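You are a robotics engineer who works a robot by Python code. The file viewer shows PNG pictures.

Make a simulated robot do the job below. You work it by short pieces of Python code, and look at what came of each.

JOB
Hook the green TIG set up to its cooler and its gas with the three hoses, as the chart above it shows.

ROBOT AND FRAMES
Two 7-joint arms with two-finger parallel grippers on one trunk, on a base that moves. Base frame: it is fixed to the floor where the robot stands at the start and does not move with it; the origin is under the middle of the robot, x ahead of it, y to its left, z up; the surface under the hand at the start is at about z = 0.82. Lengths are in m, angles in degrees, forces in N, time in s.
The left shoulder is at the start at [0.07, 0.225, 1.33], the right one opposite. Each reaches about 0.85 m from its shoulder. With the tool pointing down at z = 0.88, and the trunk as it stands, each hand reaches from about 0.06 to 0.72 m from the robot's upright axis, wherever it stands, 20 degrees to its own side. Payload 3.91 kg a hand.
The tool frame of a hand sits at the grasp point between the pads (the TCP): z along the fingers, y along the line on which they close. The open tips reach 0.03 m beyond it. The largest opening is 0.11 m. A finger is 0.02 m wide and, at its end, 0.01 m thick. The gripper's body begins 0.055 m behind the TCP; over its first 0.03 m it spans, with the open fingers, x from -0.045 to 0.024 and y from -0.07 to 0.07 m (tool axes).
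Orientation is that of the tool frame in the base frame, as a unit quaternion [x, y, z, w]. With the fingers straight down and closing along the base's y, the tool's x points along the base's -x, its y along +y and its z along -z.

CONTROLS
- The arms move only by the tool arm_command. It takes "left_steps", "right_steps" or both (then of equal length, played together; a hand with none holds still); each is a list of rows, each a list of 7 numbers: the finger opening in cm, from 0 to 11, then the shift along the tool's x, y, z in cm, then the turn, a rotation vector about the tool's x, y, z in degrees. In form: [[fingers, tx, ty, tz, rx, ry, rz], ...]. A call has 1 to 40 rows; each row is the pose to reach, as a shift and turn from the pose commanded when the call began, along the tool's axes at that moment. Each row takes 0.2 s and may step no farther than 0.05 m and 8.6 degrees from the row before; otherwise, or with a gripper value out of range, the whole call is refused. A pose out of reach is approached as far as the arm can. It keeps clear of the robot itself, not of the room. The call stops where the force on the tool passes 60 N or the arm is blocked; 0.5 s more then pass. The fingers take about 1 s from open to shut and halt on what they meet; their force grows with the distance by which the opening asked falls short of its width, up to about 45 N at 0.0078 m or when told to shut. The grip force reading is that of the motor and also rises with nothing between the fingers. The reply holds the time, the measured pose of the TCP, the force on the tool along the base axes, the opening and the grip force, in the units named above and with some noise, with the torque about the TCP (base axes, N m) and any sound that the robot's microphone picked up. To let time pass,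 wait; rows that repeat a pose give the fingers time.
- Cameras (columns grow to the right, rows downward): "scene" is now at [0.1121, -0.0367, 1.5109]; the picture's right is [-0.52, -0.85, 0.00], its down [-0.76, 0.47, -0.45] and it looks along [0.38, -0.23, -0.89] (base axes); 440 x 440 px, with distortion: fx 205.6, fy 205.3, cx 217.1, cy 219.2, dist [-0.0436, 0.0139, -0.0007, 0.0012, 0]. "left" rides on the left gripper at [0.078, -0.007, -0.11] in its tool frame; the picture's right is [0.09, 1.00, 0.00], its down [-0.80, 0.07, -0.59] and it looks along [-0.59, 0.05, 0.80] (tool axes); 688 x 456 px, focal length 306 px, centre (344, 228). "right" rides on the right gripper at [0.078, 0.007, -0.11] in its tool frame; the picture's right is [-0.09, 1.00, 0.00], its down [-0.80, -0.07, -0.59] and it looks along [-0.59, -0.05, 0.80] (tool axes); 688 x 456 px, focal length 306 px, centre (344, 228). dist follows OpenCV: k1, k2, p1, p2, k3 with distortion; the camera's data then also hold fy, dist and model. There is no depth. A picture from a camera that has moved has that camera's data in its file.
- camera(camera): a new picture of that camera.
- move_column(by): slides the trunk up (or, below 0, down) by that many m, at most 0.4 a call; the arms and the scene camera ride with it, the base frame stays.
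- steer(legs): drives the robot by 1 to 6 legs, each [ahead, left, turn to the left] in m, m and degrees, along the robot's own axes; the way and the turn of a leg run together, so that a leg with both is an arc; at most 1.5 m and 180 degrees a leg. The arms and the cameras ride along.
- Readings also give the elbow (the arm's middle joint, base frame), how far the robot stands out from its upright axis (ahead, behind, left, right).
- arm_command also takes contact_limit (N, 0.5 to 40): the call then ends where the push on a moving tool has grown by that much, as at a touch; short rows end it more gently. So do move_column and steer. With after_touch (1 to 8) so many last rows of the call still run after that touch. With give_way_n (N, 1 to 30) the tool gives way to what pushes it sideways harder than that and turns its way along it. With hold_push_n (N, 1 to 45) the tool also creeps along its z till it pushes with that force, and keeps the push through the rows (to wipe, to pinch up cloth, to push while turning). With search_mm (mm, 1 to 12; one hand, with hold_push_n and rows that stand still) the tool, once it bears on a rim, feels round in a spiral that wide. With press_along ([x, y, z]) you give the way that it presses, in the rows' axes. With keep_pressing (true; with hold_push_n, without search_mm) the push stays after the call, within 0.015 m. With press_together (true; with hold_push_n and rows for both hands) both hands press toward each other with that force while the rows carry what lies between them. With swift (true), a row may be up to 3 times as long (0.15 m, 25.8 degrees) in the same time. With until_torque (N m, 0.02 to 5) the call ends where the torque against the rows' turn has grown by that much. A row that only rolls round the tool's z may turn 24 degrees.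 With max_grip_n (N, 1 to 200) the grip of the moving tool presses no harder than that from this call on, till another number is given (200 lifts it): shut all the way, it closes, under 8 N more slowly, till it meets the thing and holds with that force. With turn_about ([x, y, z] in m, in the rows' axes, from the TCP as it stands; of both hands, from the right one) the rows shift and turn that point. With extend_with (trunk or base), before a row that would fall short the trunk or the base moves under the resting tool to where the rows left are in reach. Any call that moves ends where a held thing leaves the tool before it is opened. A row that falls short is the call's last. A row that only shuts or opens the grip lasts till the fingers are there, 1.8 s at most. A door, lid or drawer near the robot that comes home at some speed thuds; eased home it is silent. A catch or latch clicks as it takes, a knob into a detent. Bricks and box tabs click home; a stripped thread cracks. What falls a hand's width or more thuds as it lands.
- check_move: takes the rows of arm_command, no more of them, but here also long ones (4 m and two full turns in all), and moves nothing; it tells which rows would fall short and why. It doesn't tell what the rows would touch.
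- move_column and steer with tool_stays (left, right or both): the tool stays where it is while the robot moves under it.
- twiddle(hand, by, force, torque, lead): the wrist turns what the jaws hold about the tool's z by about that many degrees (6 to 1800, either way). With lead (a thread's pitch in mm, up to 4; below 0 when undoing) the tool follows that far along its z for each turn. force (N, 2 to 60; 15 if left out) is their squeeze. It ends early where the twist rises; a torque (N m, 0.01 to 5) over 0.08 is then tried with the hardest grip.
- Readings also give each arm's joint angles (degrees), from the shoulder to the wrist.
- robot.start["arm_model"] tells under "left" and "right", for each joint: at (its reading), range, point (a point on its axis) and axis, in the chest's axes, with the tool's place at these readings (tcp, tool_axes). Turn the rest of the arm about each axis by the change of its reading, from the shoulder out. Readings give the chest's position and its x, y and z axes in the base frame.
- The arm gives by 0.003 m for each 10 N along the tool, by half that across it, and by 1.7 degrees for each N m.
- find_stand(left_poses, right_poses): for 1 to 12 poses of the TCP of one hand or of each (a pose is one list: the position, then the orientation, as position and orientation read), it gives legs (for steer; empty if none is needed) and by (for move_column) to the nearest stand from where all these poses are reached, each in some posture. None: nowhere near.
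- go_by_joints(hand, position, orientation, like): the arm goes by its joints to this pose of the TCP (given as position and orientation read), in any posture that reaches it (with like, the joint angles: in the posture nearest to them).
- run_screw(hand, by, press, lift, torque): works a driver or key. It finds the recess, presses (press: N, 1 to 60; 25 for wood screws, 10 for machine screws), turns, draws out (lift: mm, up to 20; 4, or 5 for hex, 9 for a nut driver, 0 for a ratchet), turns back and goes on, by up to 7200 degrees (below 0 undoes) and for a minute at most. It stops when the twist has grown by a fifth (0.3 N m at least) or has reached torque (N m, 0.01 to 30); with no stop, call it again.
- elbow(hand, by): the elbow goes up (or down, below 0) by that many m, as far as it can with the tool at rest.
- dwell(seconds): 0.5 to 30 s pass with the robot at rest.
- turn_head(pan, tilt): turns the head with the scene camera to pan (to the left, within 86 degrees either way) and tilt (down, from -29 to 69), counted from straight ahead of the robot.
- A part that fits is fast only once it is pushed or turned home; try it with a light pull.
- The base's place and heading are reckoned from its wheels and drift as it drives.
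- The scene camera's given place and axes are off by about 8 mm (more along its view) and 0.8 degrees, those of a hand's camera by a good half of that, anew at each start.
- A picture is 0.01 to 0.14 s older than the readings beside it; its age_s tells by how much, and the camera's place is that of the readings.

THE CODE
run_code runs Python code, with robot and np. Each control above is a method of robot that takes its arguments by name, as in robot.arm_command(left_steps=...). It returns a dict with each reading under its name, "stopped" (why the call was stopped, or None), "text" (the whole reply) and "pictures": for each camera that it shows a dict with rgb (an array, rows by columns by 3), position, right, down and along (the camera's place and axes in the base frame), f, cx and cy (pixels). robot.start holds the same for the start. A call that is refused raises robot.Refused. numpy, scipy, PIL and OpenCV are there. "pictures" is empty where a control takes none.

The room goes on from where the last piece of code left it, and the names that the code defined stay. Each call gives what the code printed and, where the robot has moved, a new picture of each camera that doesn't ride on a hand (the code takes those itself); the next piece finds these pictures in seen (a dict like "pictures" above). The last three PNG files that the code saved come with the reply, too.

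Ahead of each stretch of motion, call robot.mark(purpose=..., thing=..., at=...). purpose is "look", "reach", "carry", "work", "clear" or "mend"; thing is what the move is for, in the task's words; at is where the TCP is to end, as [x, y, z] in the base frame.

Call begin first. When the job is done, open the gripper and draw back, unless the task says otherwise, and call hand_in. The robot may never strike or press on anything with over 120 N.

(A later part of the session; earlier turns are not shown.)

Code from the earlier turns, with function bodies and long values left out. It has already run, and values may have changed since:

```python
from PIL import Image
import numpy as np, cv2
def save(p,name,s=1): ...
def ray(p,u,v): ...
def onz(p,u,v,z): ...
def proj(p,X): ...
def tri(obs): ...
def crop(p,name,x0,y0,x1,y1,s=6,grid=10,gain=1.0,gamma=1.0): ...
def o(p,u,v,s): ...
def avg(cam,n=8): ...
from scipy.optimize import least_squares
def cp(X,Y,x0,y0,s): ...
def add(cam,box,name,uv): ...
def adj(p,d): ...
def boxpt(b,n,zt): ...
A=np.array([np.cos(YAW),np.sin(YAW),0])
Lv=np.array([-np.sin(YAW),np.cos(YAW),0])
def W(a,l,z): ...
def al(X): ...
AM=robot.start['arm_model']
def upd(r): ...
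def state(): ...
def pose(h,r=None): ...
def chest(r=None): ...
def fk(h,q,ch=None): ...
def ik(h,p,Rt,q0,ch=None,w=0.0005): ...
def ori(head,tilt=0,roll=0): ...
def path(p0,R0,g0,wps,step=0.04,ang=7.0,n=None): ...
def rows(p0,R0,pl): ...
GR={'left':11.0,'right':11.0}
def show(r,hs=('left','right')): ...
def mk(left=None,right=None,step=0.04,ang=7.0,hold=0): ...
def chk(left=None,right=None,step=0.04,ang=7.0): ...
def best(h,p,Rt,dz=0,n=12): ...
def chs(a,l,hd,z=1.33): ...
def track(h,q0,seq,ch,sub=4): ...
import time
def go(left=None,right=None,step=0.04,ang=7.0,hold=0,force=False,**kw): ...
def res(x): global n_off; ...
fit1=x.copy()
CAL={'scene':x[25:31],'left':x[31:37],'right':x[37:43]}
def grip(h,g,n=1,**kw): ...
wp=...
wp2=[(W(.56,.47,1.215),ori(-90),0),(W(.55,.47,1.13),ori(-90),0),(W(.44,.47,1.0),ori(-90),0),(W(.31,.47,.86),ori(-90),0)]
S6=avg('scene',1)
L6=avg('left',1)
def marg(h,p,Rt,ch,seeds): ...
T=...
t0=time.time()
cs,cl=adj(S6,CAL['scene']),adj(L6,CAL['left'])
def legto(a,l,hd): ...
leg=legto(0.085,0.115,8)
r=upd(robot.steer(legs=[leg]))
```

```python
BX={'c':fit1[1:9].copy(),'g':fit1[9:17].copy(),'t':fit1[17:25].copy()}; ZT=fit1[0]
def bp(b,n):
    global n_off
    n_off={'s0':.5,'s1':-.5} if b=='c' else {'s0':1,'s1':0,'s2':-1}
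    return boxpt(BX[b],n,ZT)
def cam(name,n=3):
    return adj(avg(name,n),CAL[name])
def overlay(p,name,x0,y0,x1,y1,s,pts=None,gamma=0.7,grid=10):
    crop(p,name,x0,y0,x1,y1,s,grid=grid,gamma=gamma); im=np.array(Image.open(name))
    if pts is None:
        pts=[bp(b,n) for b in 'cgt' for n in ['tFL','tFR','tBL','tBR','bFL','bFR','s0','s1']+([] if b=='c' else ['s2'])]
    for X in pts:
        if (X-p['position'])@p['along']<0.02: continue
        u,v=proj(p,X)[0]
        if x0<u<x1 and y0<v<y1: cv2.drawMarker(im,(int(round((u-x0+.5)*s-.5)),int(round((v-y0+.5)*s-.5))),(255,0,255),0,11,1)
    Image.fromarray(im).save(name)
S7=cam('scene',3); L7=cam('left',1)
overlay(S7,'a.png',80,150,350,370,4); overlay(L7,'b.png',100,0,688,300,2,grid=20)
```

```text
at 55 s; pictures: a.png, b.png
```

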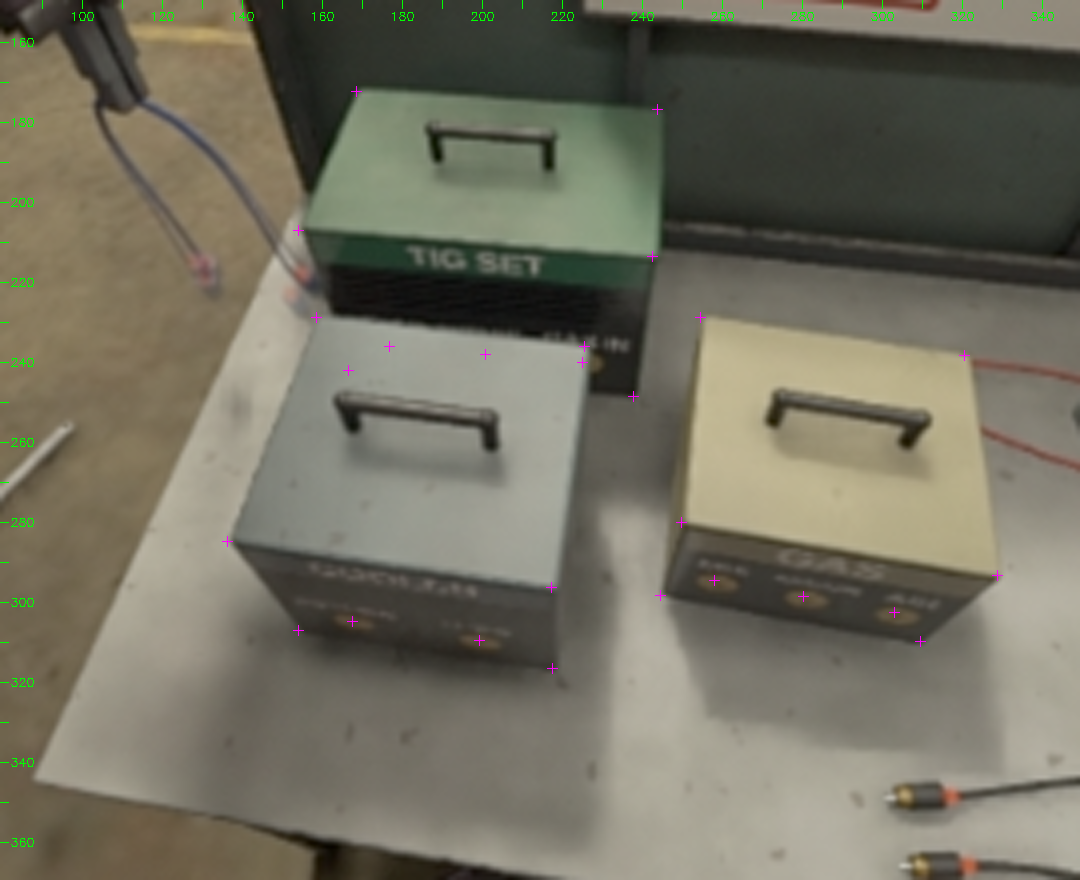

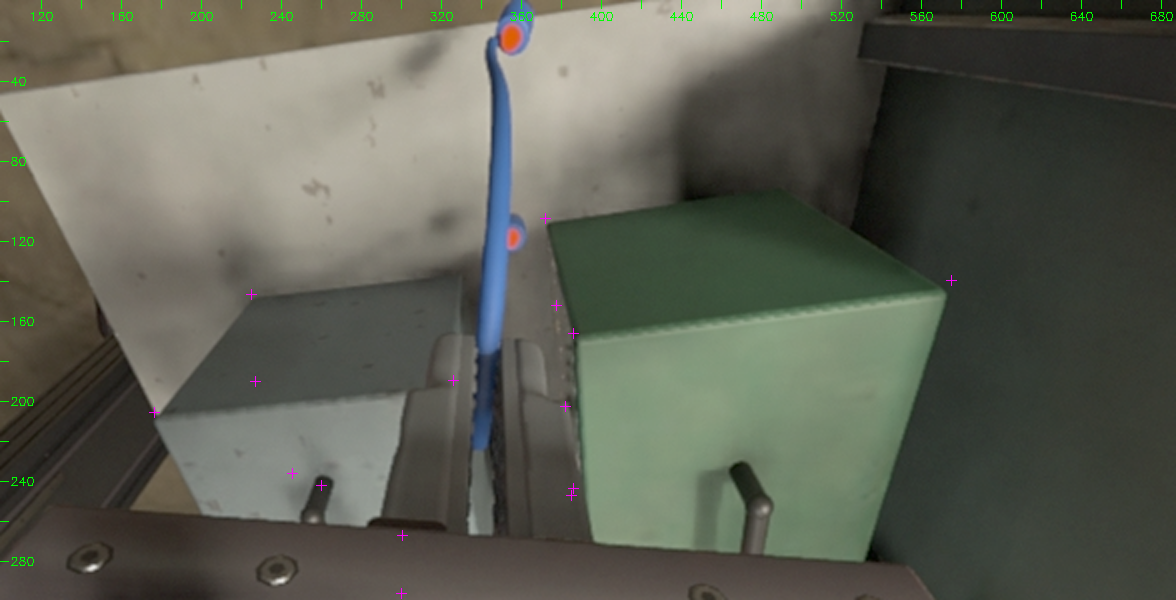

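```python
wp=[(W(.632,.458,1.19),ori(-95),0),(W(.60,.452,1.143),ori(-92),0),(W(.52,.455,1.075),ori(-90),0),(W(.42,.458,.985),ori(-90),0),(W(.335,.46,.895),ori(-90),0),(W(.305,.46,.857),ori(-90),0)]
r=go(left=wp,step=0.02)
S8=cam('scene',2); overlay(S8,'a.png',60,170,240,370,5,pts=[])
```

```text
t 65.4 stopped: None
left al [0.3047 0.458  0.8565] x [0.004 1.    0.003] z [ 0.002  0.003 -1.   ] F(al) [-0.6 -0.6 -0.9] T [0.01 0.   0.  ] open 0.0052 grip 27.7 
   q [70.8, 76.0, -119.8, 121.0, -47.7, -27.2, 27.7] elbow [0.1651 0.6476 1.295 ]
TEXT: ["left joints allow a turn about the tool's z of: [200.0, -140.0]"]
at 65 s; pictures: scene, a.png
```

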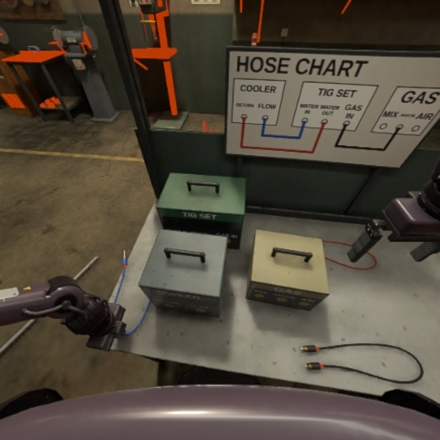

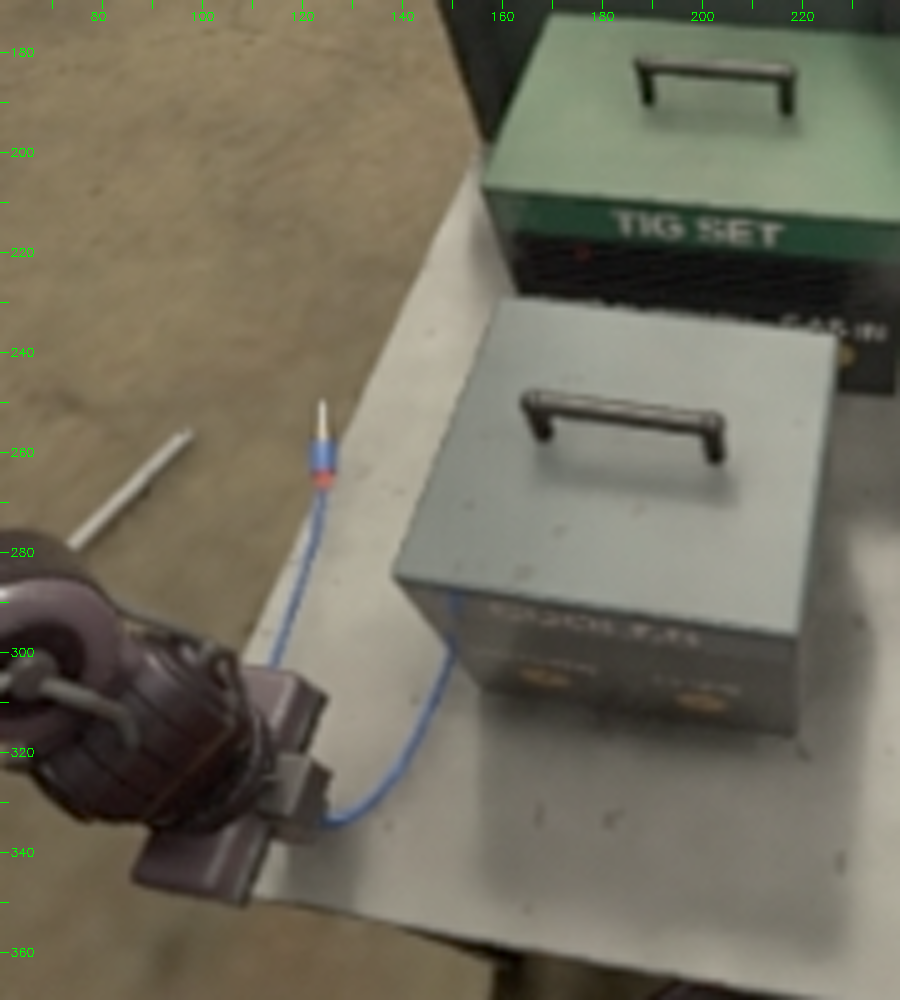

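```python
L8=cam('left',2); overlay(L8,'b.png',0,0,688,300,1.7,grid=20)
for X,Y in [(322,402),(322,440),(322,480),(310,550),(275,665),(330,825),(400,775),(450,655)]:
    print(al(onz(S8,*cp(X,Y,60,170,5),0.828)))
print([al(onz(S8,*cp(X,Y,60,170,5),0.821)) for X,Y in [(350,410),(265,605),(470,160)]])
```

```text
[0.5972 0.5763 0.828 ]
[0.5639 0.5615 0.828 ]
[0.5307 0.5469 0.828 ]
[0.4754 0.532  0.828 ]
[0.3929 0.5209 0.828 ]
[0.3047 0.4429 0.828 ]
[0.3391 0.4097 0.828 ]
[0.4173 0.4033 0.828 ]
[array([0.5969, 0.5543, 0.821 ]), array([0.4336, 0.5507, 0.821 ]), array([0.8863, 0.5516, 0.821 ])]
at 65 s; pictures: b.png
```

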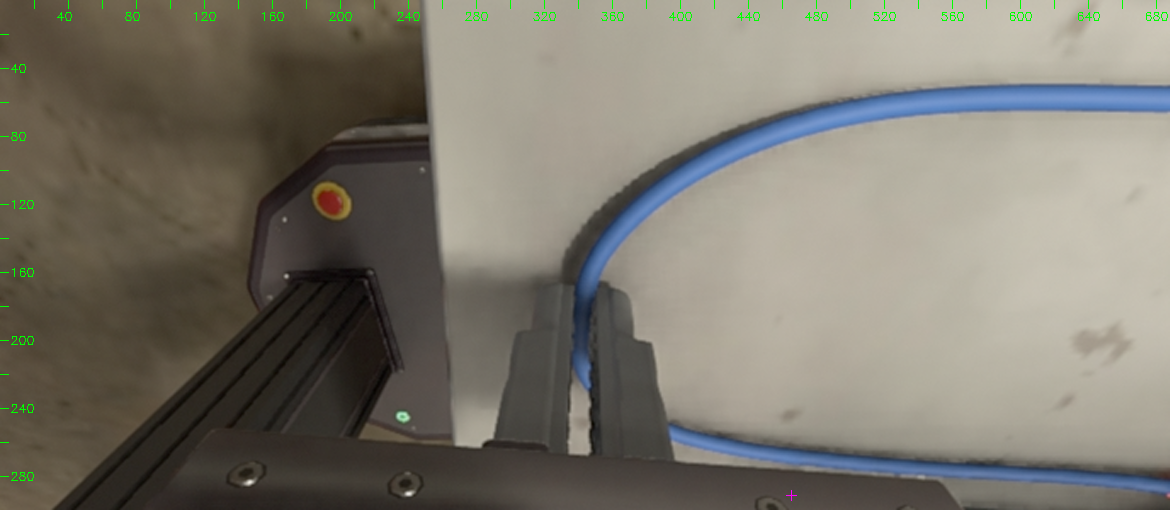

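```python
robot.mark(purpose="mend",thing="blue hose: draw its plug in from the table's edge",at=list(W(.285,.465,.857)))
wp=[(W(.275,.425,.858),ori(-88),0),(W(.258,.385,.858),ori(-85),0)]
wp2=[(W(.268,.44,.858),ori(-86),0),(W(.283,.47,.856),ori(-88),0)]
chk(left=wp+wp2)
r=go(left=wp,step=0.015)
S8=cam('scene',2); overlay(S8,'a.png',60,200,240,380,5,pts=[])
```

```text
7 rows; every row is in reach
t 68.0 stopped: None
left al [0.2587 0.3864 0.8581] x [-0.085  0.996 -0.005] z [-0.006 -0.006 -1.   ] F(al) [ 0.4 -0.3 -0.3] T [ 0.   -0.01  0.03] open 0.0052 grip 27.3 
   q [68.6, 68.5, -124.3, 130.2, -47.4, -38.1, 45.7] elbow [0.1971 0.638  1.2717]
TEXT: ["left joints allow a turn about the tool's z of: [220.0, -130.0]"]
at 68 s; pictures: scene, a.png
```

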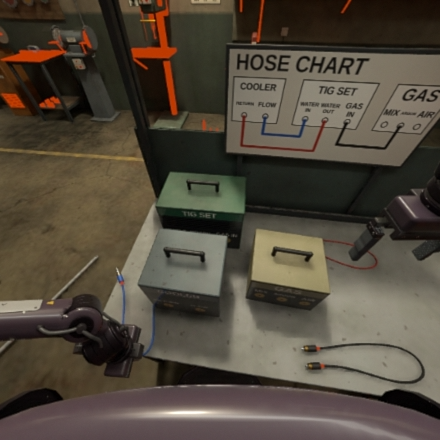

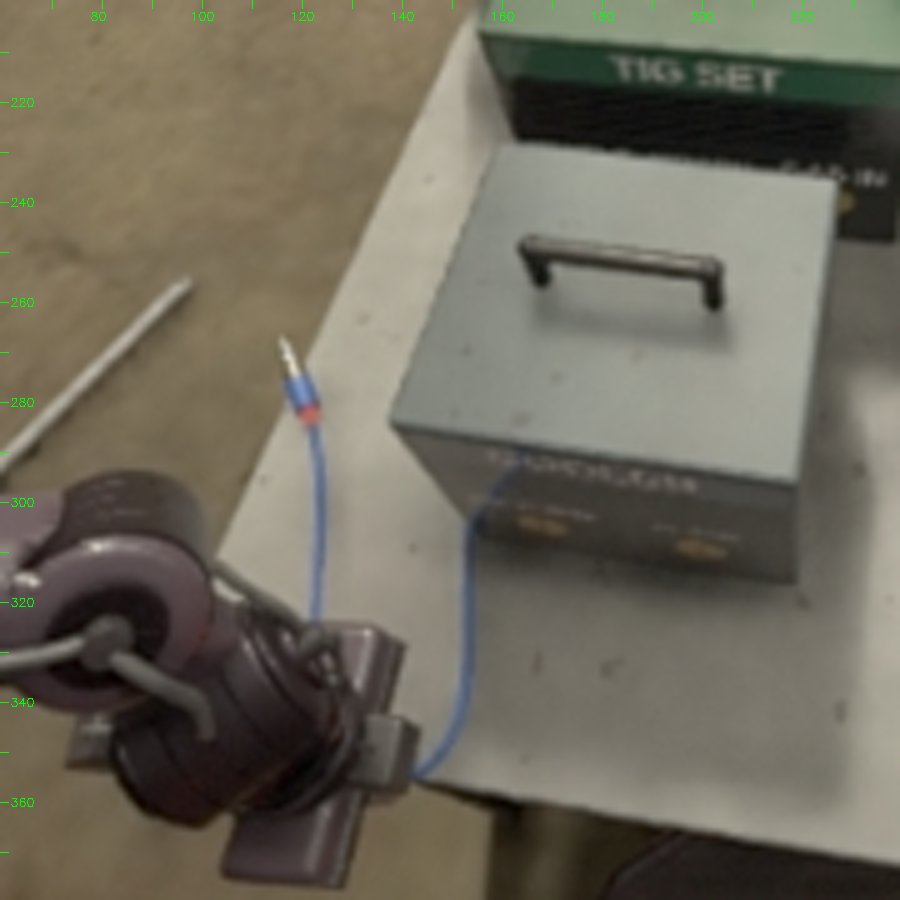

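```python
S8=cam('scene',6); overlay(S8,'a.png',100,255,140,305,20,pts=[W(a_,0.552,0.821) for a_ in np.arange(.42,.58,.02)],grid=5)
for X,Y in [(283,338),(296,378),(303,397),(310,415),(321,490),(317,610),(465,700),(470,540)]:
    print(al(onz(S8,*cp(X,Y,60,200,5),0.830)))
```

```text
[0.5171 0.5697 0.83  ]
[0.4878 0.5457 0.83  ]
[0.4745 0.5341 0.83  ]
[0.4622 0.5231 0.83  ]
[0.4121 0.4927 0.83  ]
[0.3385 0.4634 0.83  ]
[0.3032 0.352  0.83  ]
[0.3952 0.3795 0.83  ]
at 68 s; pictures: a.png
```

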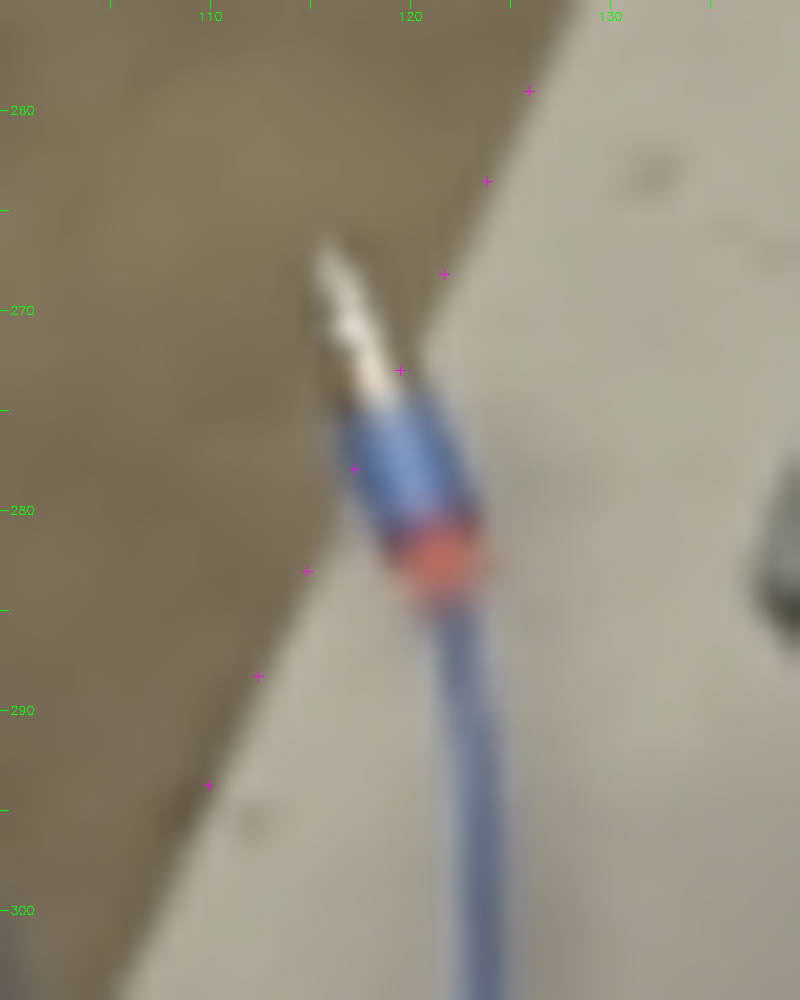

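```python
TILT=22; ZTAB=0.821
def hd(h): return np.cos(np.radians(h))*A+np.sin(np.radians(h))*Lv
def grasp_pose(c_al,head,back=0.002,z=ZTAB+0.0318):
    Rq=ori(head,TILT); return W(c_al[0],c_al[1],z)-hd(head)*(0.0093+back),Rq
gp,Rg=grasp_pose((.4745,.534),40); pre=gp-0.06*Rg.apply([0,0,1])
wp=[(W(.262,.39,.93),ori(-80),2.8),(W(.36,.48,.97),ori(-10,10),4.0),(pre,Rg,4.0)]
chk(left=wp+[(gp,Rg,4)])
robot.mark(purpose="clear",thing="blue hose loop",at=list(W(.262,.39,.93)))
r=grip('left',2.2)
robot.mark(purpose="reach",thing="blue hose plug",at=list(gp))
r=go(left=wp,ang=7.5)
L9=cam('left',3); overlay(L9,'a.png',170,0,520,280,3.2,pts=[],grid=10)
```

```text
23 rows; every row is in reach
t 68.8 stopped: None
left al [0.2567 0.3855 0.8588] x [-0.085  0.996 -0.006] z [ 0.001 -0.006 -1.   ] F(al) [-0.1 -0.7 -0.6] T [-0.01 -0.03 -0.01] open 0.0222 grip 0.2 
   q [68.3, 68.7, -124.5, 130.3, -46.7, -38.7, 45.1] elbow [0.1944 0.6396 1.2698]
TEXT: ["left joints allow a turn about the tool's z of: [220.0, -130.0]"]
t 73.5 stopped: None
left al [0.4488 0.5131 0.9094] x [-0.713 -0.593 -0.374] z [ 0.283  0.244 -0.927] F(al) [ 0.1  0.3 -0.1] T [ 0.   -0.03 -0.01] open 0.0392 grip 0.1 
   q [76.6, 70.4, -110.6, 114.3, -52.7, -38.2, 158.3] elbow [0.1974 0.6394 1.296 ]
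TEXT: ["left joints allow a turn about the tool's z of: [340.0, -10.0]"]
at 73 s; pictures: scene, a.png
```

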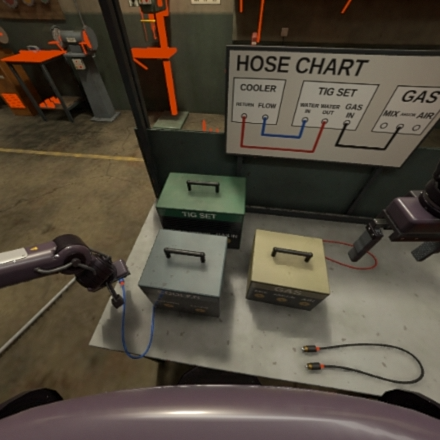

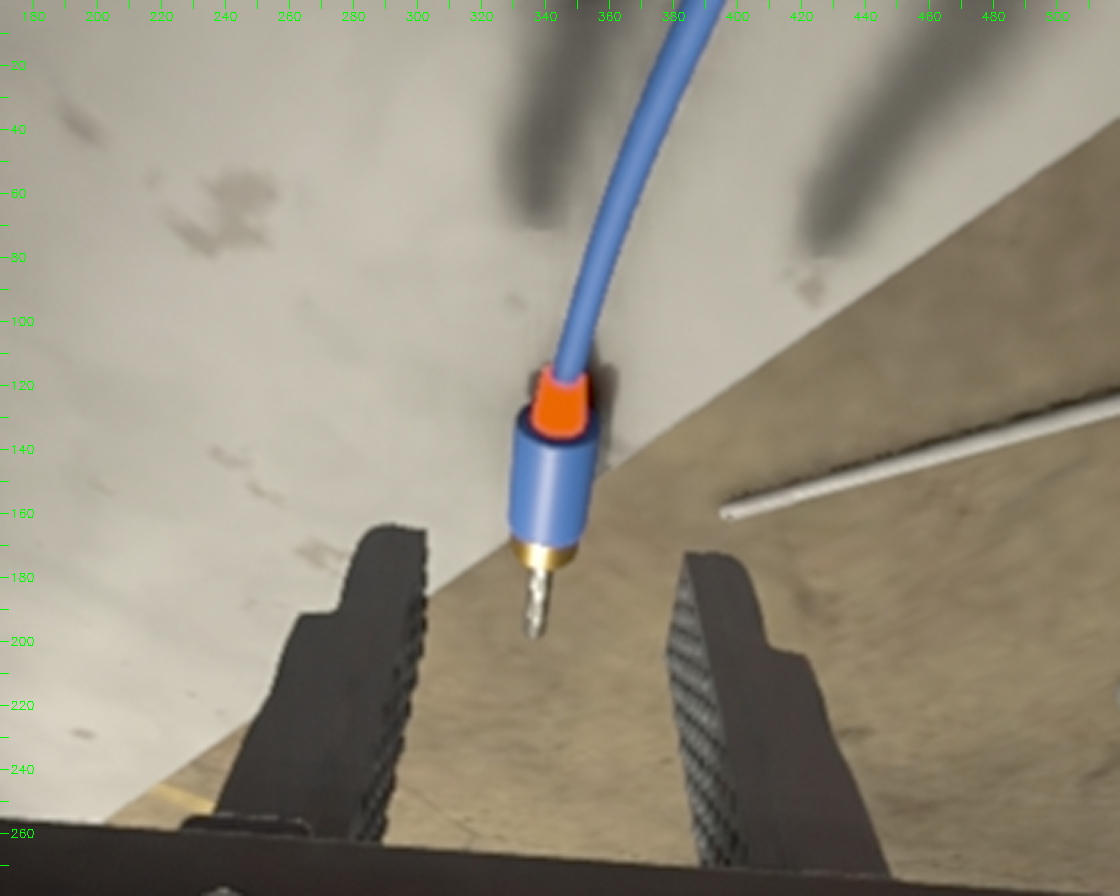

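```python
rear=onz(L9,*cp(558,425,170,0,3.2),.830); tip=onz(L9,*cp(534,634,170,0,3.2),.830); col=onz(L9,*cp(566,378,170,0,3.2),.830)
d=al(tip-rear); head=np.degrees(np.arctan2(d[1],d[0])); print(al(rear),al(tip),np.linalg.norm(d),head,np.linalg.norm(col-rear),'dia',84/3.2/305.7*((rear-L9['position'])@L9['along']))
print('barrel front',np.linalg.norm(onz(L9,*cp(547,530,170,0,3.2),.830)-rear),np.linalg.norm(onz(L9,*cp(545,553,170,0,3.2),.830)-rear))
cen=al(rear+hd(head)*0.014); gp,Rg=grasp_pose(cen,head,back=0.001,z=ZTAB+0.032); print(al(gp))
r=go(left=[(gp,Rg,3.4)],step=0.02)
```

```text
[0.4639 0.5282 0.83  ] [0.5178 0.5728 0.83  ] 0.06999435420163566 39.63124758236751 0.011538930801381105 dia 0.016862950340437683
barrel front 0.030517699064903585 0.038303761501232915
[0.4667 0.5306 0.853 ]
t 75.0 stopped: None
left al [0.4658 0.5317 0.8551] x [-0.711 -0.594 -0.376] z [ 0.29   0.239 -0.927] F(al) [ 0.7 -0.4  0. ] T [0. 0. 0.] open 0.0351 grip 0.1 
   q [73.2, 65.4, -115.4, 103.6, -40.4, -35.6, 151.4] elbow [0.2171 0.6307 1.2787]
TEXT: ["left joints allow a turn about the tool's z of: [330.0, -20.0]"]
at 75 s; pictures: scene
```

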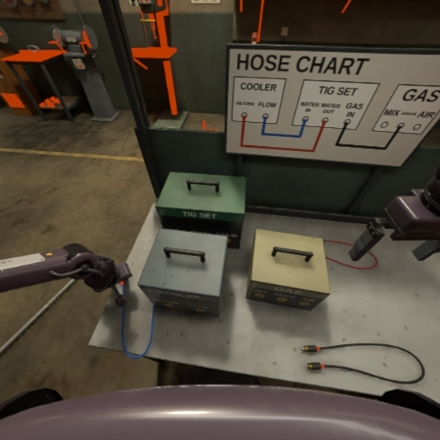

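```python
def rel(h,dw,g,n=1,**kw):
    p,Rq=pose(h); d=Rq.inv().apply(dw)*100
    r=upd(robot.arm_command(**{h+'_steps':[[g]+list(np.round(d*(i+1)/n,3))+[0,0,0] for i in range(n)]},**kw)); GR[h]=g; show(r,[h]); return r
p,Rq=pose('left'); d=list(Rq.inv().apply([0,0,-0.002])*100)
r=upd(robot.arm_command(left_steps=[[2.8]+d+[0,0,0],[0]+d+[0,0,0]],max_grip_n=200)); GR['left']=0; show(r,['left'])
L10=cam('left',3); overlay(L10,'a.png',270,120,420,290,6,pts=[],grid=10)
```

```text
t 75.6 stopped: None
left al [0.4649 0.5307 0.8522] x [-0.711 -0.593 -0.377] z [ 0.289  0.241 -0.926] F(al) [ 0.4 -0.2  2.5] T [0.04 0.04 0.  ] open 0.0165 grip 45.5 
   q [72.9, 65.2, -115.4, 103.2, -40.1, -35.5, 151.3] elbow [0.2177 0.6316 1.2794]
TEXT: ["left joints allow a turn about the tool's z of: [330.0, -20.0]"]
at 76 s; pictures: scene, a.png
```

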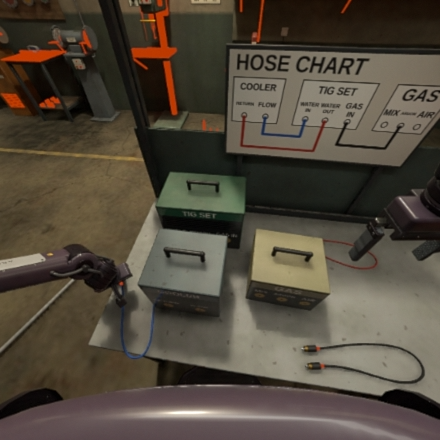

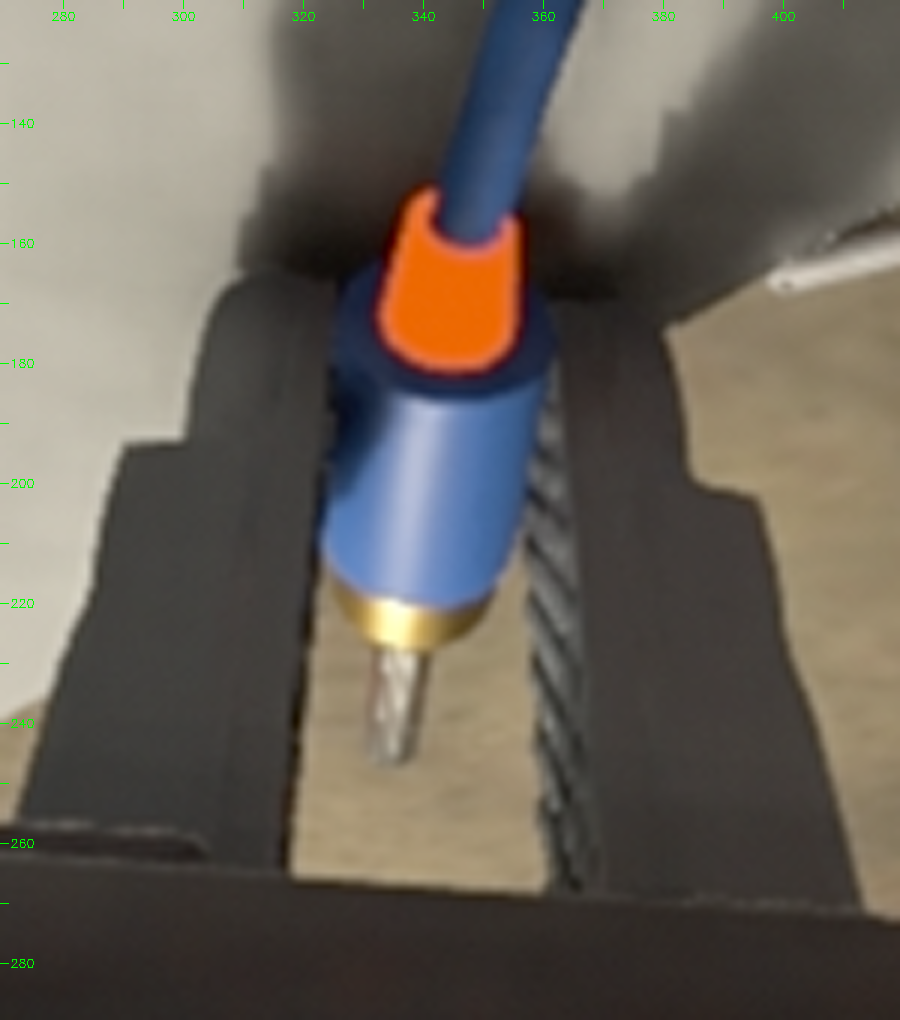

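```python
p,Rq=pose('left')
tipw=onz(L10,*cp(390,752,270,120,6),.8298); rearw=onz(L10,*cp(445,318,270,120,6),.8298)
print('tip tool',Rq.inv().apply(tipw-p),'rear tool',Rq.inv().apply(rearw-p),np.linalg.norm(tipw-rearw))
TIPL=Rq.inv().apply(tipw-p); AXL=Rq.inv().apply(tipw-rearw); AXL/=np.linalg.norm(AXL); print(AXL)
robot.mark(purpose="carry",thing="blue hose plug",at=list(W(.62,.49,1.06)))
wp=[(W(.475,.525,.92),ori(35,22),0),(W(.54,.505,1.0),ori(15,22),0),(W(.62,.49,1.06),ori(0,22),0)]
r=go(left=wp,step=0.03)
x,y,th=state()['robot x, y, heading']
seq=[(W(.6,.25,1.14),ori(180,6)),(W(.615,.273,.97),ori(180,6)),(W(.52,.273,.97),ori(180,6)),(W(.42,.273,.97),ori(180,6)),(W(.47,.2,1.14),ori(170,6)),(W(.70,-.02,1.1),ori(95,22)),(W(.75,-.055,.853),ori(90,22))]
for z in track('right',[110,0,-110,60,-70,20,0],seq,chest(),3): print('   ',z)
chk(right=[(W(.5,.05,1.2),ori(100,3),8)]+[(a_,b_,8) for a_,b_ in seq[:4]])
```

```text
tip tool [-0.0575  0.0011  0.0475] rear tool [0.0112 0.0011 0.0196] 0.07414561284688156
[-0.9264 -0.0008  0.3765]
t 78.5 stopped: None
left al [0.6215 0.4889 1.061 ] x [-0.927  0.    -0.375] z [ 0.375 -0.004 -0.927] F(al) [-0.9 -0.3  0.1] T [-0.02  0.    0.  ] open 0.0166 grip 45.3 
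   q [95.1, 57.5, -101.2, 94.3, -63.2, -8.2, 117.7] elbow [0.263  0.6175 1.3438]
TEXT: ["left joints allow a turn about the tool's z of: [300.0, -60.0]"]
    (np.float64(0.0), 11, [119, -11, -128, 63, -64, 51, -7])
    (np.float64(0.0), 1, [91, -22, -133, 36, -64, 40, -17])
    (np.float64(0.0), 12, [96, -11, -120, 69, -62, 22, 0])
    (np.float64(0.0), 14, [96, -9, -115, 88, -62, 13, 16])
    (np.float64(0.0), 23, [125, 8, -114, 104, -60, 35, 25])
    (np.float64(0.0), 24, [110, 40, -122, 75, -59, 37, 44])
    (np.float64(0.0), 18, [73, 18, -128, 24, -37, 47, 40])
40 rows; right hand would fall short: row 19, 20, 21, 22, 23, 24, 25, 26, 27, 28, 29, 30, 31, 32, 33, 34, 35, 36, 37, 38, 39, 40 (row 19: joint 2, 5 at its end (1 is at the shoulder); short by 0.018 m and 6.0 degrees; another posture of the arm reaches the last pose; with extend_with the robot looks for a place from which the rows are in reach)
at 80 s; pictures: scene
```

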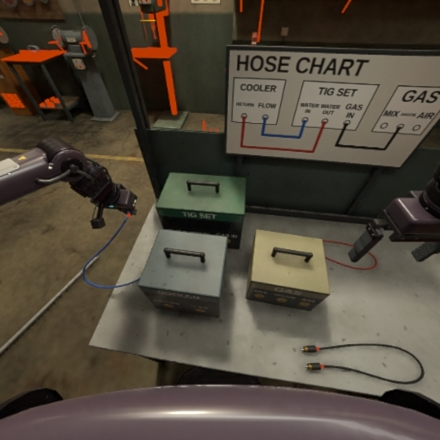

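```python
T={'hook':('right',W(.615,.273,.97),ori(180,6),0),'hook2':('right',W(.42,.273,.97),ori(180,6),0),'WIN':('left',W(.63,.362,.9),ori(0,22),110),'WINpre':('left',W(.58,.362,.92),ori(0,22),110),
 'rpick':('right',W(.75,-.055,.853),ori(90,22),40),'rpick2':('right',W(.70,-.06,.853),ori(90,22,-15),40),'WOUT':('right',W(.63,.267,.9),ori(0,22),120),'kpick':('right',W(.345,-.125,.853),ori(100,22),60),'GIN':('right',W(.63,.171,.9),ori(0,22),120),'ARG':('right',W(.43,-.03,.9),ori(-3,22),120)}
print(list(T))
for st in [(0.085,.12,8,1.28),(0.085,.19,8,1.33),(0.085,.19,8,1.29),(0.1,.18,10,1.33),(0.1,.18,15,1.33),(0.085,.12,18,1.33),(0.1,.16,12,1.31)]:
    ch=chs(*st); print(st,[marg(h,p,Rt,ch,[[90,10,-100,70,-50,0,j7]])[0] for h,p,Rt,j7 in T.values()])
print(al(ori(90,22,-15).apply([0,0,1])))
```

```text
['hook', 'hook2', 'WIN', 'WINpre', 'rpick', 'rpick2', 'WOUT', 'kpick', 'GIN', 'ARG']
(0.085, 0.12, 8, 1.28) [4, 14, 30, 29, 29, 43, 9, 15, 10, 1]
(0.085, 0.19, 8, 1.33) [18, 25, 31, 29, 13, 44, 17, 29, 20, 12]
(0.085, 0.19, 8, 1.29) [19, 25, 29, 25, 24, 45, 10, 23, 15, 6]
(0.1, 0.18, 10, 1.33) [21, 25, 32, 29, 29, 45, 14, 26, 17, 9]
(0.1, 0.18, 15, 1.33) [22, 26, 31, 29, 34, 44, 11, 25, 17, 7]
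(0.085, 0.12, 18, 1.33) [20, 25, 35, 32, 37, 44, 14, 21, 13, 9]
(0.1, 0.16, 12, 1.31) [21, 24, 30, 29, 31, 44, 8, 20, 13, 5]
[ 0.24    0.3746 -0.8956]
at 80 s; pictures: none, as the robot has not moved
```

```python
robot.mark(purpose="reach",thing="back of the cooler, to slide it off the TIG set's sockets",at=list(W(.615,.273,.97)))
r=upd(robot.steer(legs=[[0,0,10]],tool_stays='left')); show(r)
pre=(W(.605,.273,1.13),ori(180,6))
m,q=marg('right',*pre,chest(),[[110,0,-110,60,-70,20,0]]); print(m,q)
q0=np.array(state()['right_joint angles'])
for u in np.linspace(0,1,9):
    a_,b_,pts=fk('right',q0+(q-q0)*u); print(round(u,2),al(a_),al(pts[3]),al(pts[5]))
S9=cam('scene',3); overlay(S9,'a.png',80,150,380,380,3.6)
```

```text
t 81.6 stopped: None
left al [0.6192 0.4922 1.0597] x [-0.927 -0.01  -0.376] z [ 0.376 -0.006 -0.927] F(al) [-0.1 -0.1 -0.5] T [0.03 0.01 0.  ] open 0.0166 grip 44.7 
   q [94.0, 40.2, -100.3, 83.8, -62.3, -5.5, 115.5] elbow [0.2534 0.6002 1.3427]
right al [ 0.4865 -0.069   1.2392] x [-0.949 -0.316  0.002] z [-0.003  0.001 -1.   ] F(al) [ 0.  -0.3  0. ] T [0.02 0.02 0.  ] open 0.1101 grip 0.1 
   q [9.9, 131.2, 13.7, 135.0, -72.2, 44.4, 143.9] elbow [ 0.2779 -0.2897  1.5291]
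18 [ 118.8896    0.7799 -128.2703   70.9564  -63.3507   45.1693   -2.1327]
0.0 [ 0.4811 -0.0683  1.2408] [ 0.2757 -0.2875  1.5322] [ 0.4807 -0.0683  1.4308]
0.12 [ 0.5133 -0.0671  1.238 ] [ 0.276  -0.3402  1.4533] [ 0.5177 -0.1371  1.4145]
0.25 [ 0.5417 -0.0392  1.2192] [ 0.3065 -0.3565  1.3718] [ 0.5588 -0.1612  1.3639]
0.38 [0.5602 0.0232 1.1962] [ 0.3613 -0.3361  1.3092] [ 0.6022 -0.1248  1.3078]
0.5 [0.5599 0.1087 1.1768] [ 0.4264 -0.2847  1.281 ] [ 0.6339 -0.0392  1.2703]
0.62 [0.5415 0.1926 1.1572] [ 0.4832 -0.2122  1.2923] [0.6427 0.0661 1.2565]
0.75 [0.525  0.251  1.1316] [ 0.5151 -0.1301  1.337 ] [0.6336 0.1612 1.2591]
0.88 [0.5415 0.2747 1.1107] [ 0.5118 -0.0488  1.4006] [0.6241 0.2296 1.2758]
1.0 [0.605 0.273 1.13 ] [0.4719 0.0243 1.4645] [0.6248 0.273  1.319 ]
at 82 s; pictures: scene, a.png
```

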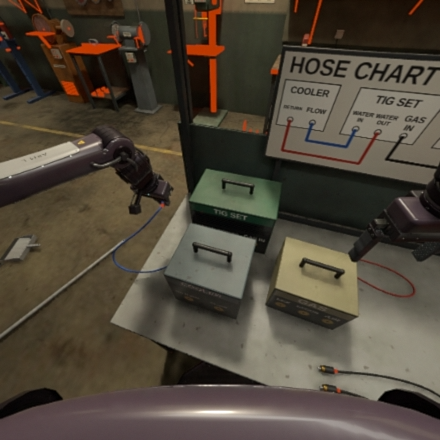

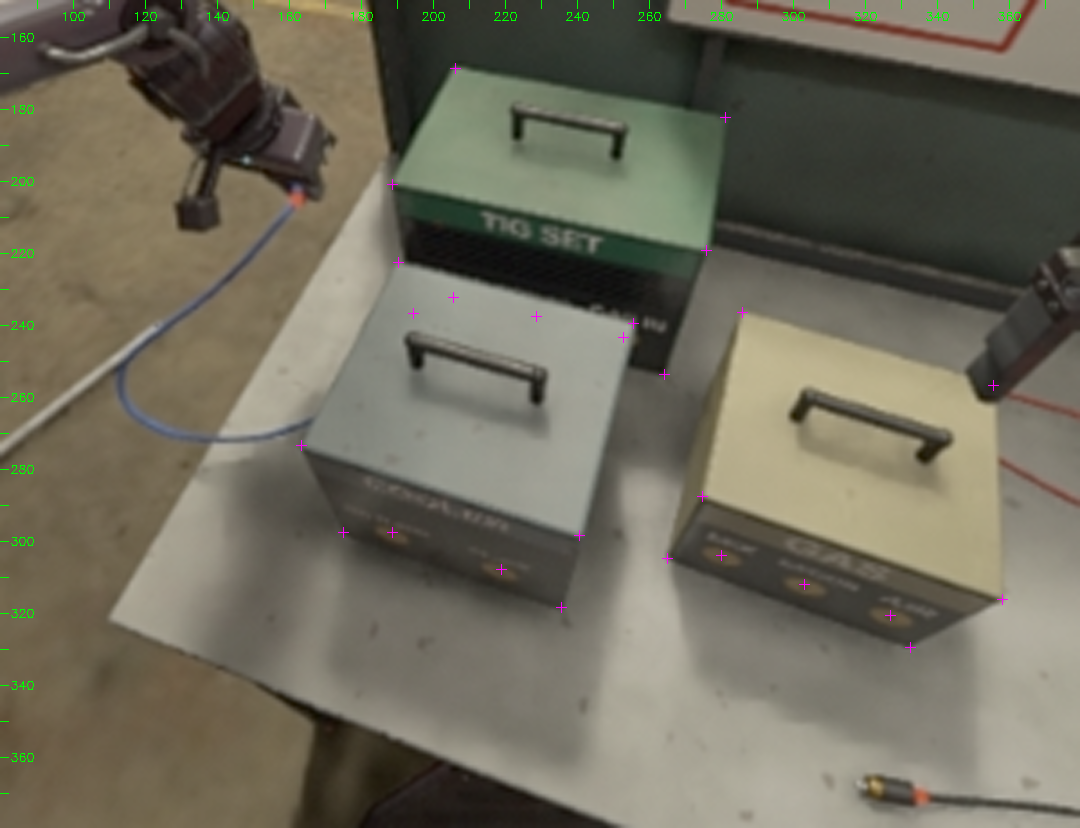

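```python
pre=(W(.605,.273,1.15),ori(180,6))
m,q=marg('right',*pre,chest(),[q]); print(m,q)
r=upd(robot.go_by_joints(hand='right',position=list(pre[0]),orientation=list(pre[1].as_quat()),like=[float(v) for v in q])); show(r,['right'])
R1=cam('right',3); overlay(R1,'a.png',0,0,688,300,1.7,grid=20)
```

```text
17 [ 121.5968    0.2938 -129.0668   70.9419  -63.4643   48.0315   -2.2062]
t 87.3 stopped: None
right al [0.6047 0.2745 1.1505] x [ 0.995 -0.001 -0.103] z [-0.103 -0.002 -0.995] F(al) [0.4 0.4 1.3] T [ 0.   -0.01  0.02] open 0.1101 grip 0.0 
   q [121.6, 1.7, -126.6, 72.6, -65.6, 46.0, -2.3] elbow [0.4677 0.0178 1.4769]
at 87 s; pictures: scene, a.png
```

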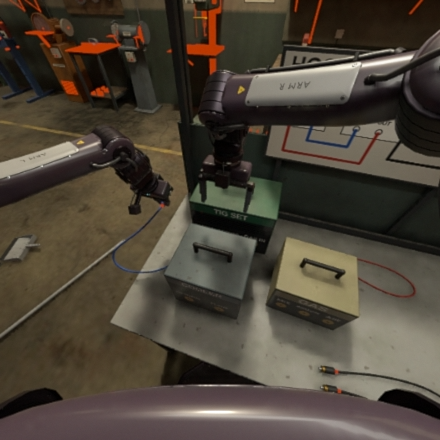

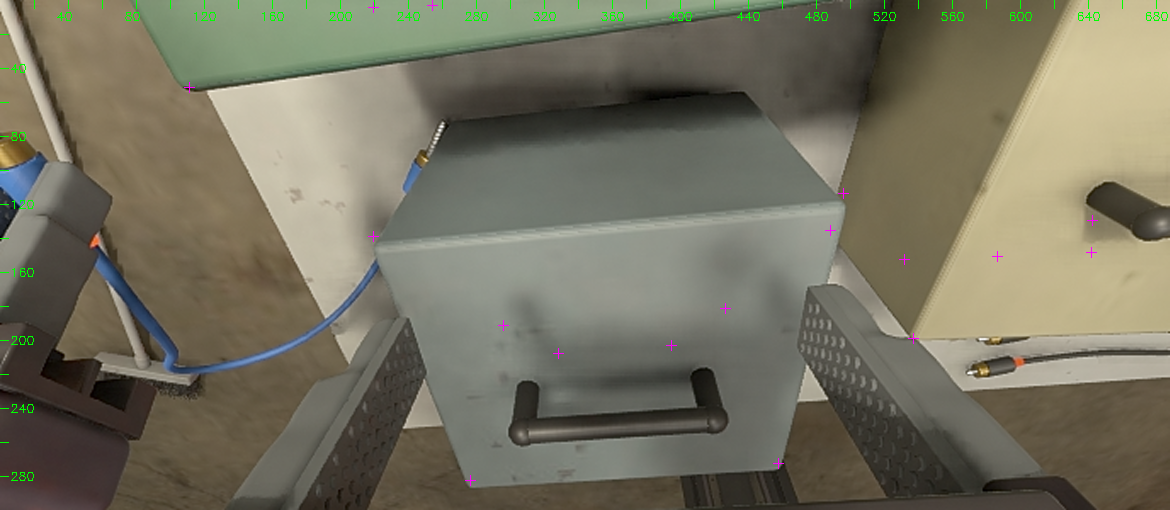

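```python
r=go(right=[(W(.614,.272,1.06),ori(180,6),9.5),(W(.614,.272,1.0),ori(180,6),9.5)],step=0.035)
r=go(right=[(W(.613,.272,.974),ori(180,6),9.5),(W(.606,.272,.970),ori(180,6),9.5),(W(.588,.272,.970),ori(180,6),9.5)],step=0.005,contact_limit=8)
```

```text
t 89.3 stopped: None
right al [0.6131 0.2693 0.9994] x [ 0.994  0.001 -0.112] z [-0.112  0.001 -0.994] F(al) [-0.2 -0.9  1.1] T [0.03 0.   0.03] open 0.095 grip 0.1 
   q [102.7, 1.0, -128.9, 66.7, -58.3, 32.3, -2.9] elbow [0.4994 0.0299 1.3837]
TEXT: ["right joints allow a turn about the tool's z of: [190.0, -180.0]"]
t 92.3 stopped: stopped in row 12 (right hand): the force on the tool changed by as much as was asked; the commanded pose now lies on the row's line, as far along as the tool got
right al [0.6003 0.273  0.9717] x [ 0.996  0.003 -0.088] z [-0.088  0.003 -0.996] F(al) [ 2.5 -0.4  0.8] T [-0.   -0.05 -0.08] open 0.095 grip 0.0 
   q [99.2, 1.3, -126.7, 67.9, -58.4, 26.5, -2.1] elbow [0.5043 0.0329 1.3635]
TEXT: ["right joints allow a turn about the tool's z of: [190.0, -180.0]", "stopped in row 12 (right hand): the force on the tool changed by as much as was asked; the commanded pose now lies on the row's line, as far along as the tool got"]
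at 92 s; pictures: scene
```

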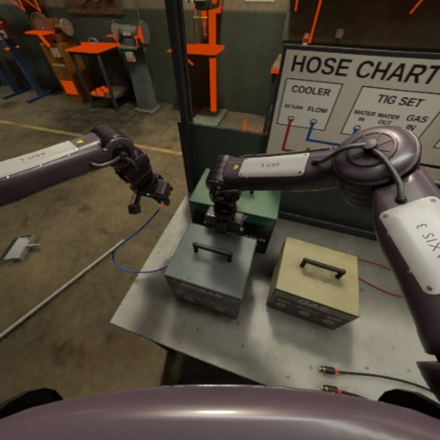

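```python
robot.mark(purpose="work",thing="cooler: slide it toward me, off the TIG set's sockets",at=list(W(.445,.273,.971)))
r=go(right=[(W(.585,.273,.971),ori(180,8),9.5),(W(.55,.273,.971),ori(180,9),9.5)],step=0.005)
R2=cam('right',2); overlay(R2,'a.png',0,0,688,300,1.7,grid=20,pts=[])
```

```text
t 95.2 stopped: stopped in row 11 (right hand): the force on the tool passed its limit at 62 N (the readings are from after the stop); the commanded pose is now the measured one
right al [0.592  0.2706 0.9785] x [ 0.999 -0.013 -0.042] z [-0.042  0.007 -0.999] F(al) [12.2 -1.1  0.9] T [-0.06 -0.35 -0.21] open 0.095 grip 0.0 
   q [100.4, 3.8, -124.6, 73.3, -59.2, 21.5, 0.9] elbow [0.5041 0.0188 1.3722]
TEXT: ["right joints allow a turn about the tool's z of: [190.0, -190.0]", 'stops so far: 1, the hardest at 62 N', 'stopped in row 11 (right hand): the force on the tool passed its limit at 62 N (the readings are from after the stop); the commanded pose is now the measured one']
at 96 s; hardest force stop 62 N; pictures: scene, a.png
```

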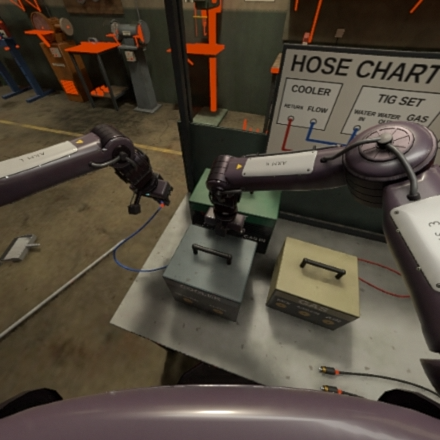

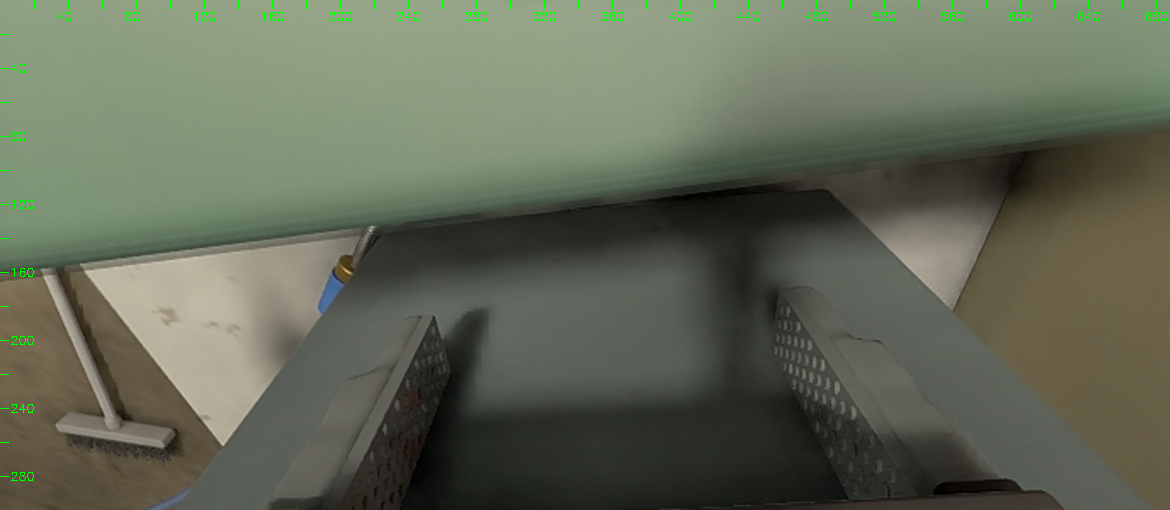

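```python
S10=cam('scene',8); overlay(S10,'a.png',150,210,280,330,8); overlay(S9,'b.png',150,210,280,330,8)
print(state()['text'])
```

```text
clock: 95.2
left_position: [0.7485, 0.2552, 1.0602]
left_orientation: [0.166, 0.967, -0.038, 0.19]
left_wrist_force: [-1.4, 0.3, -0.4]
left_wrist_torque: [0.01, 0.04, -0.01]
left_opening: 0.0166
left_grip_force: 45.0
left_joint angles: [94.5, 40.9, -100.0, 85.2, -62.8, -5.8, 116.1]
left_elbow: [0.4398, 0.4805, 1.3419]
right_position: [0.6489, 0.0518, 0.9785]
right_orientation: [0.983, -0.18, -0.02, -0.007]
right_wrist_force: [11.1, -5.2, 0.9]
right_wrist_torque: [-0.18, -0.31, -0.21]
right_opening: 0.095
right_grip_force: 0.0
right_joint angles: [100.4, 3.8, -124.6, 73.3, -59.2, 21.5, 0.9]
right_elbow: [0.4801, -0.1547, 1.3722]
right joints allow a turn about the tool's z of: [190.0, -190.0]
trunk travel left (down, up): [-0.822, 0.118]
robot x, y, heading: [0.1157, 0.0872, -1.6]
stands out: [0.649, 0.265, 0.482, 0.303]
chest position: [0.1253, 0.0858, 1.3273]
chest axes: [[0.9996, -0.0287, -0.0058], [0.0287, 0.9996, -0.0014], [0.0058, 0.0012, 1.0]]
head pan, tilt: [-0.1, 49.9]
stops so far: 1, the hardest at 62 N
stopped in row 11 (right hand): the force on the tool passed its limit at 62 N (the readings are from after the stop); the commanded pose is now the measured one
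at 96 s; pictures: a.png, b.png
```

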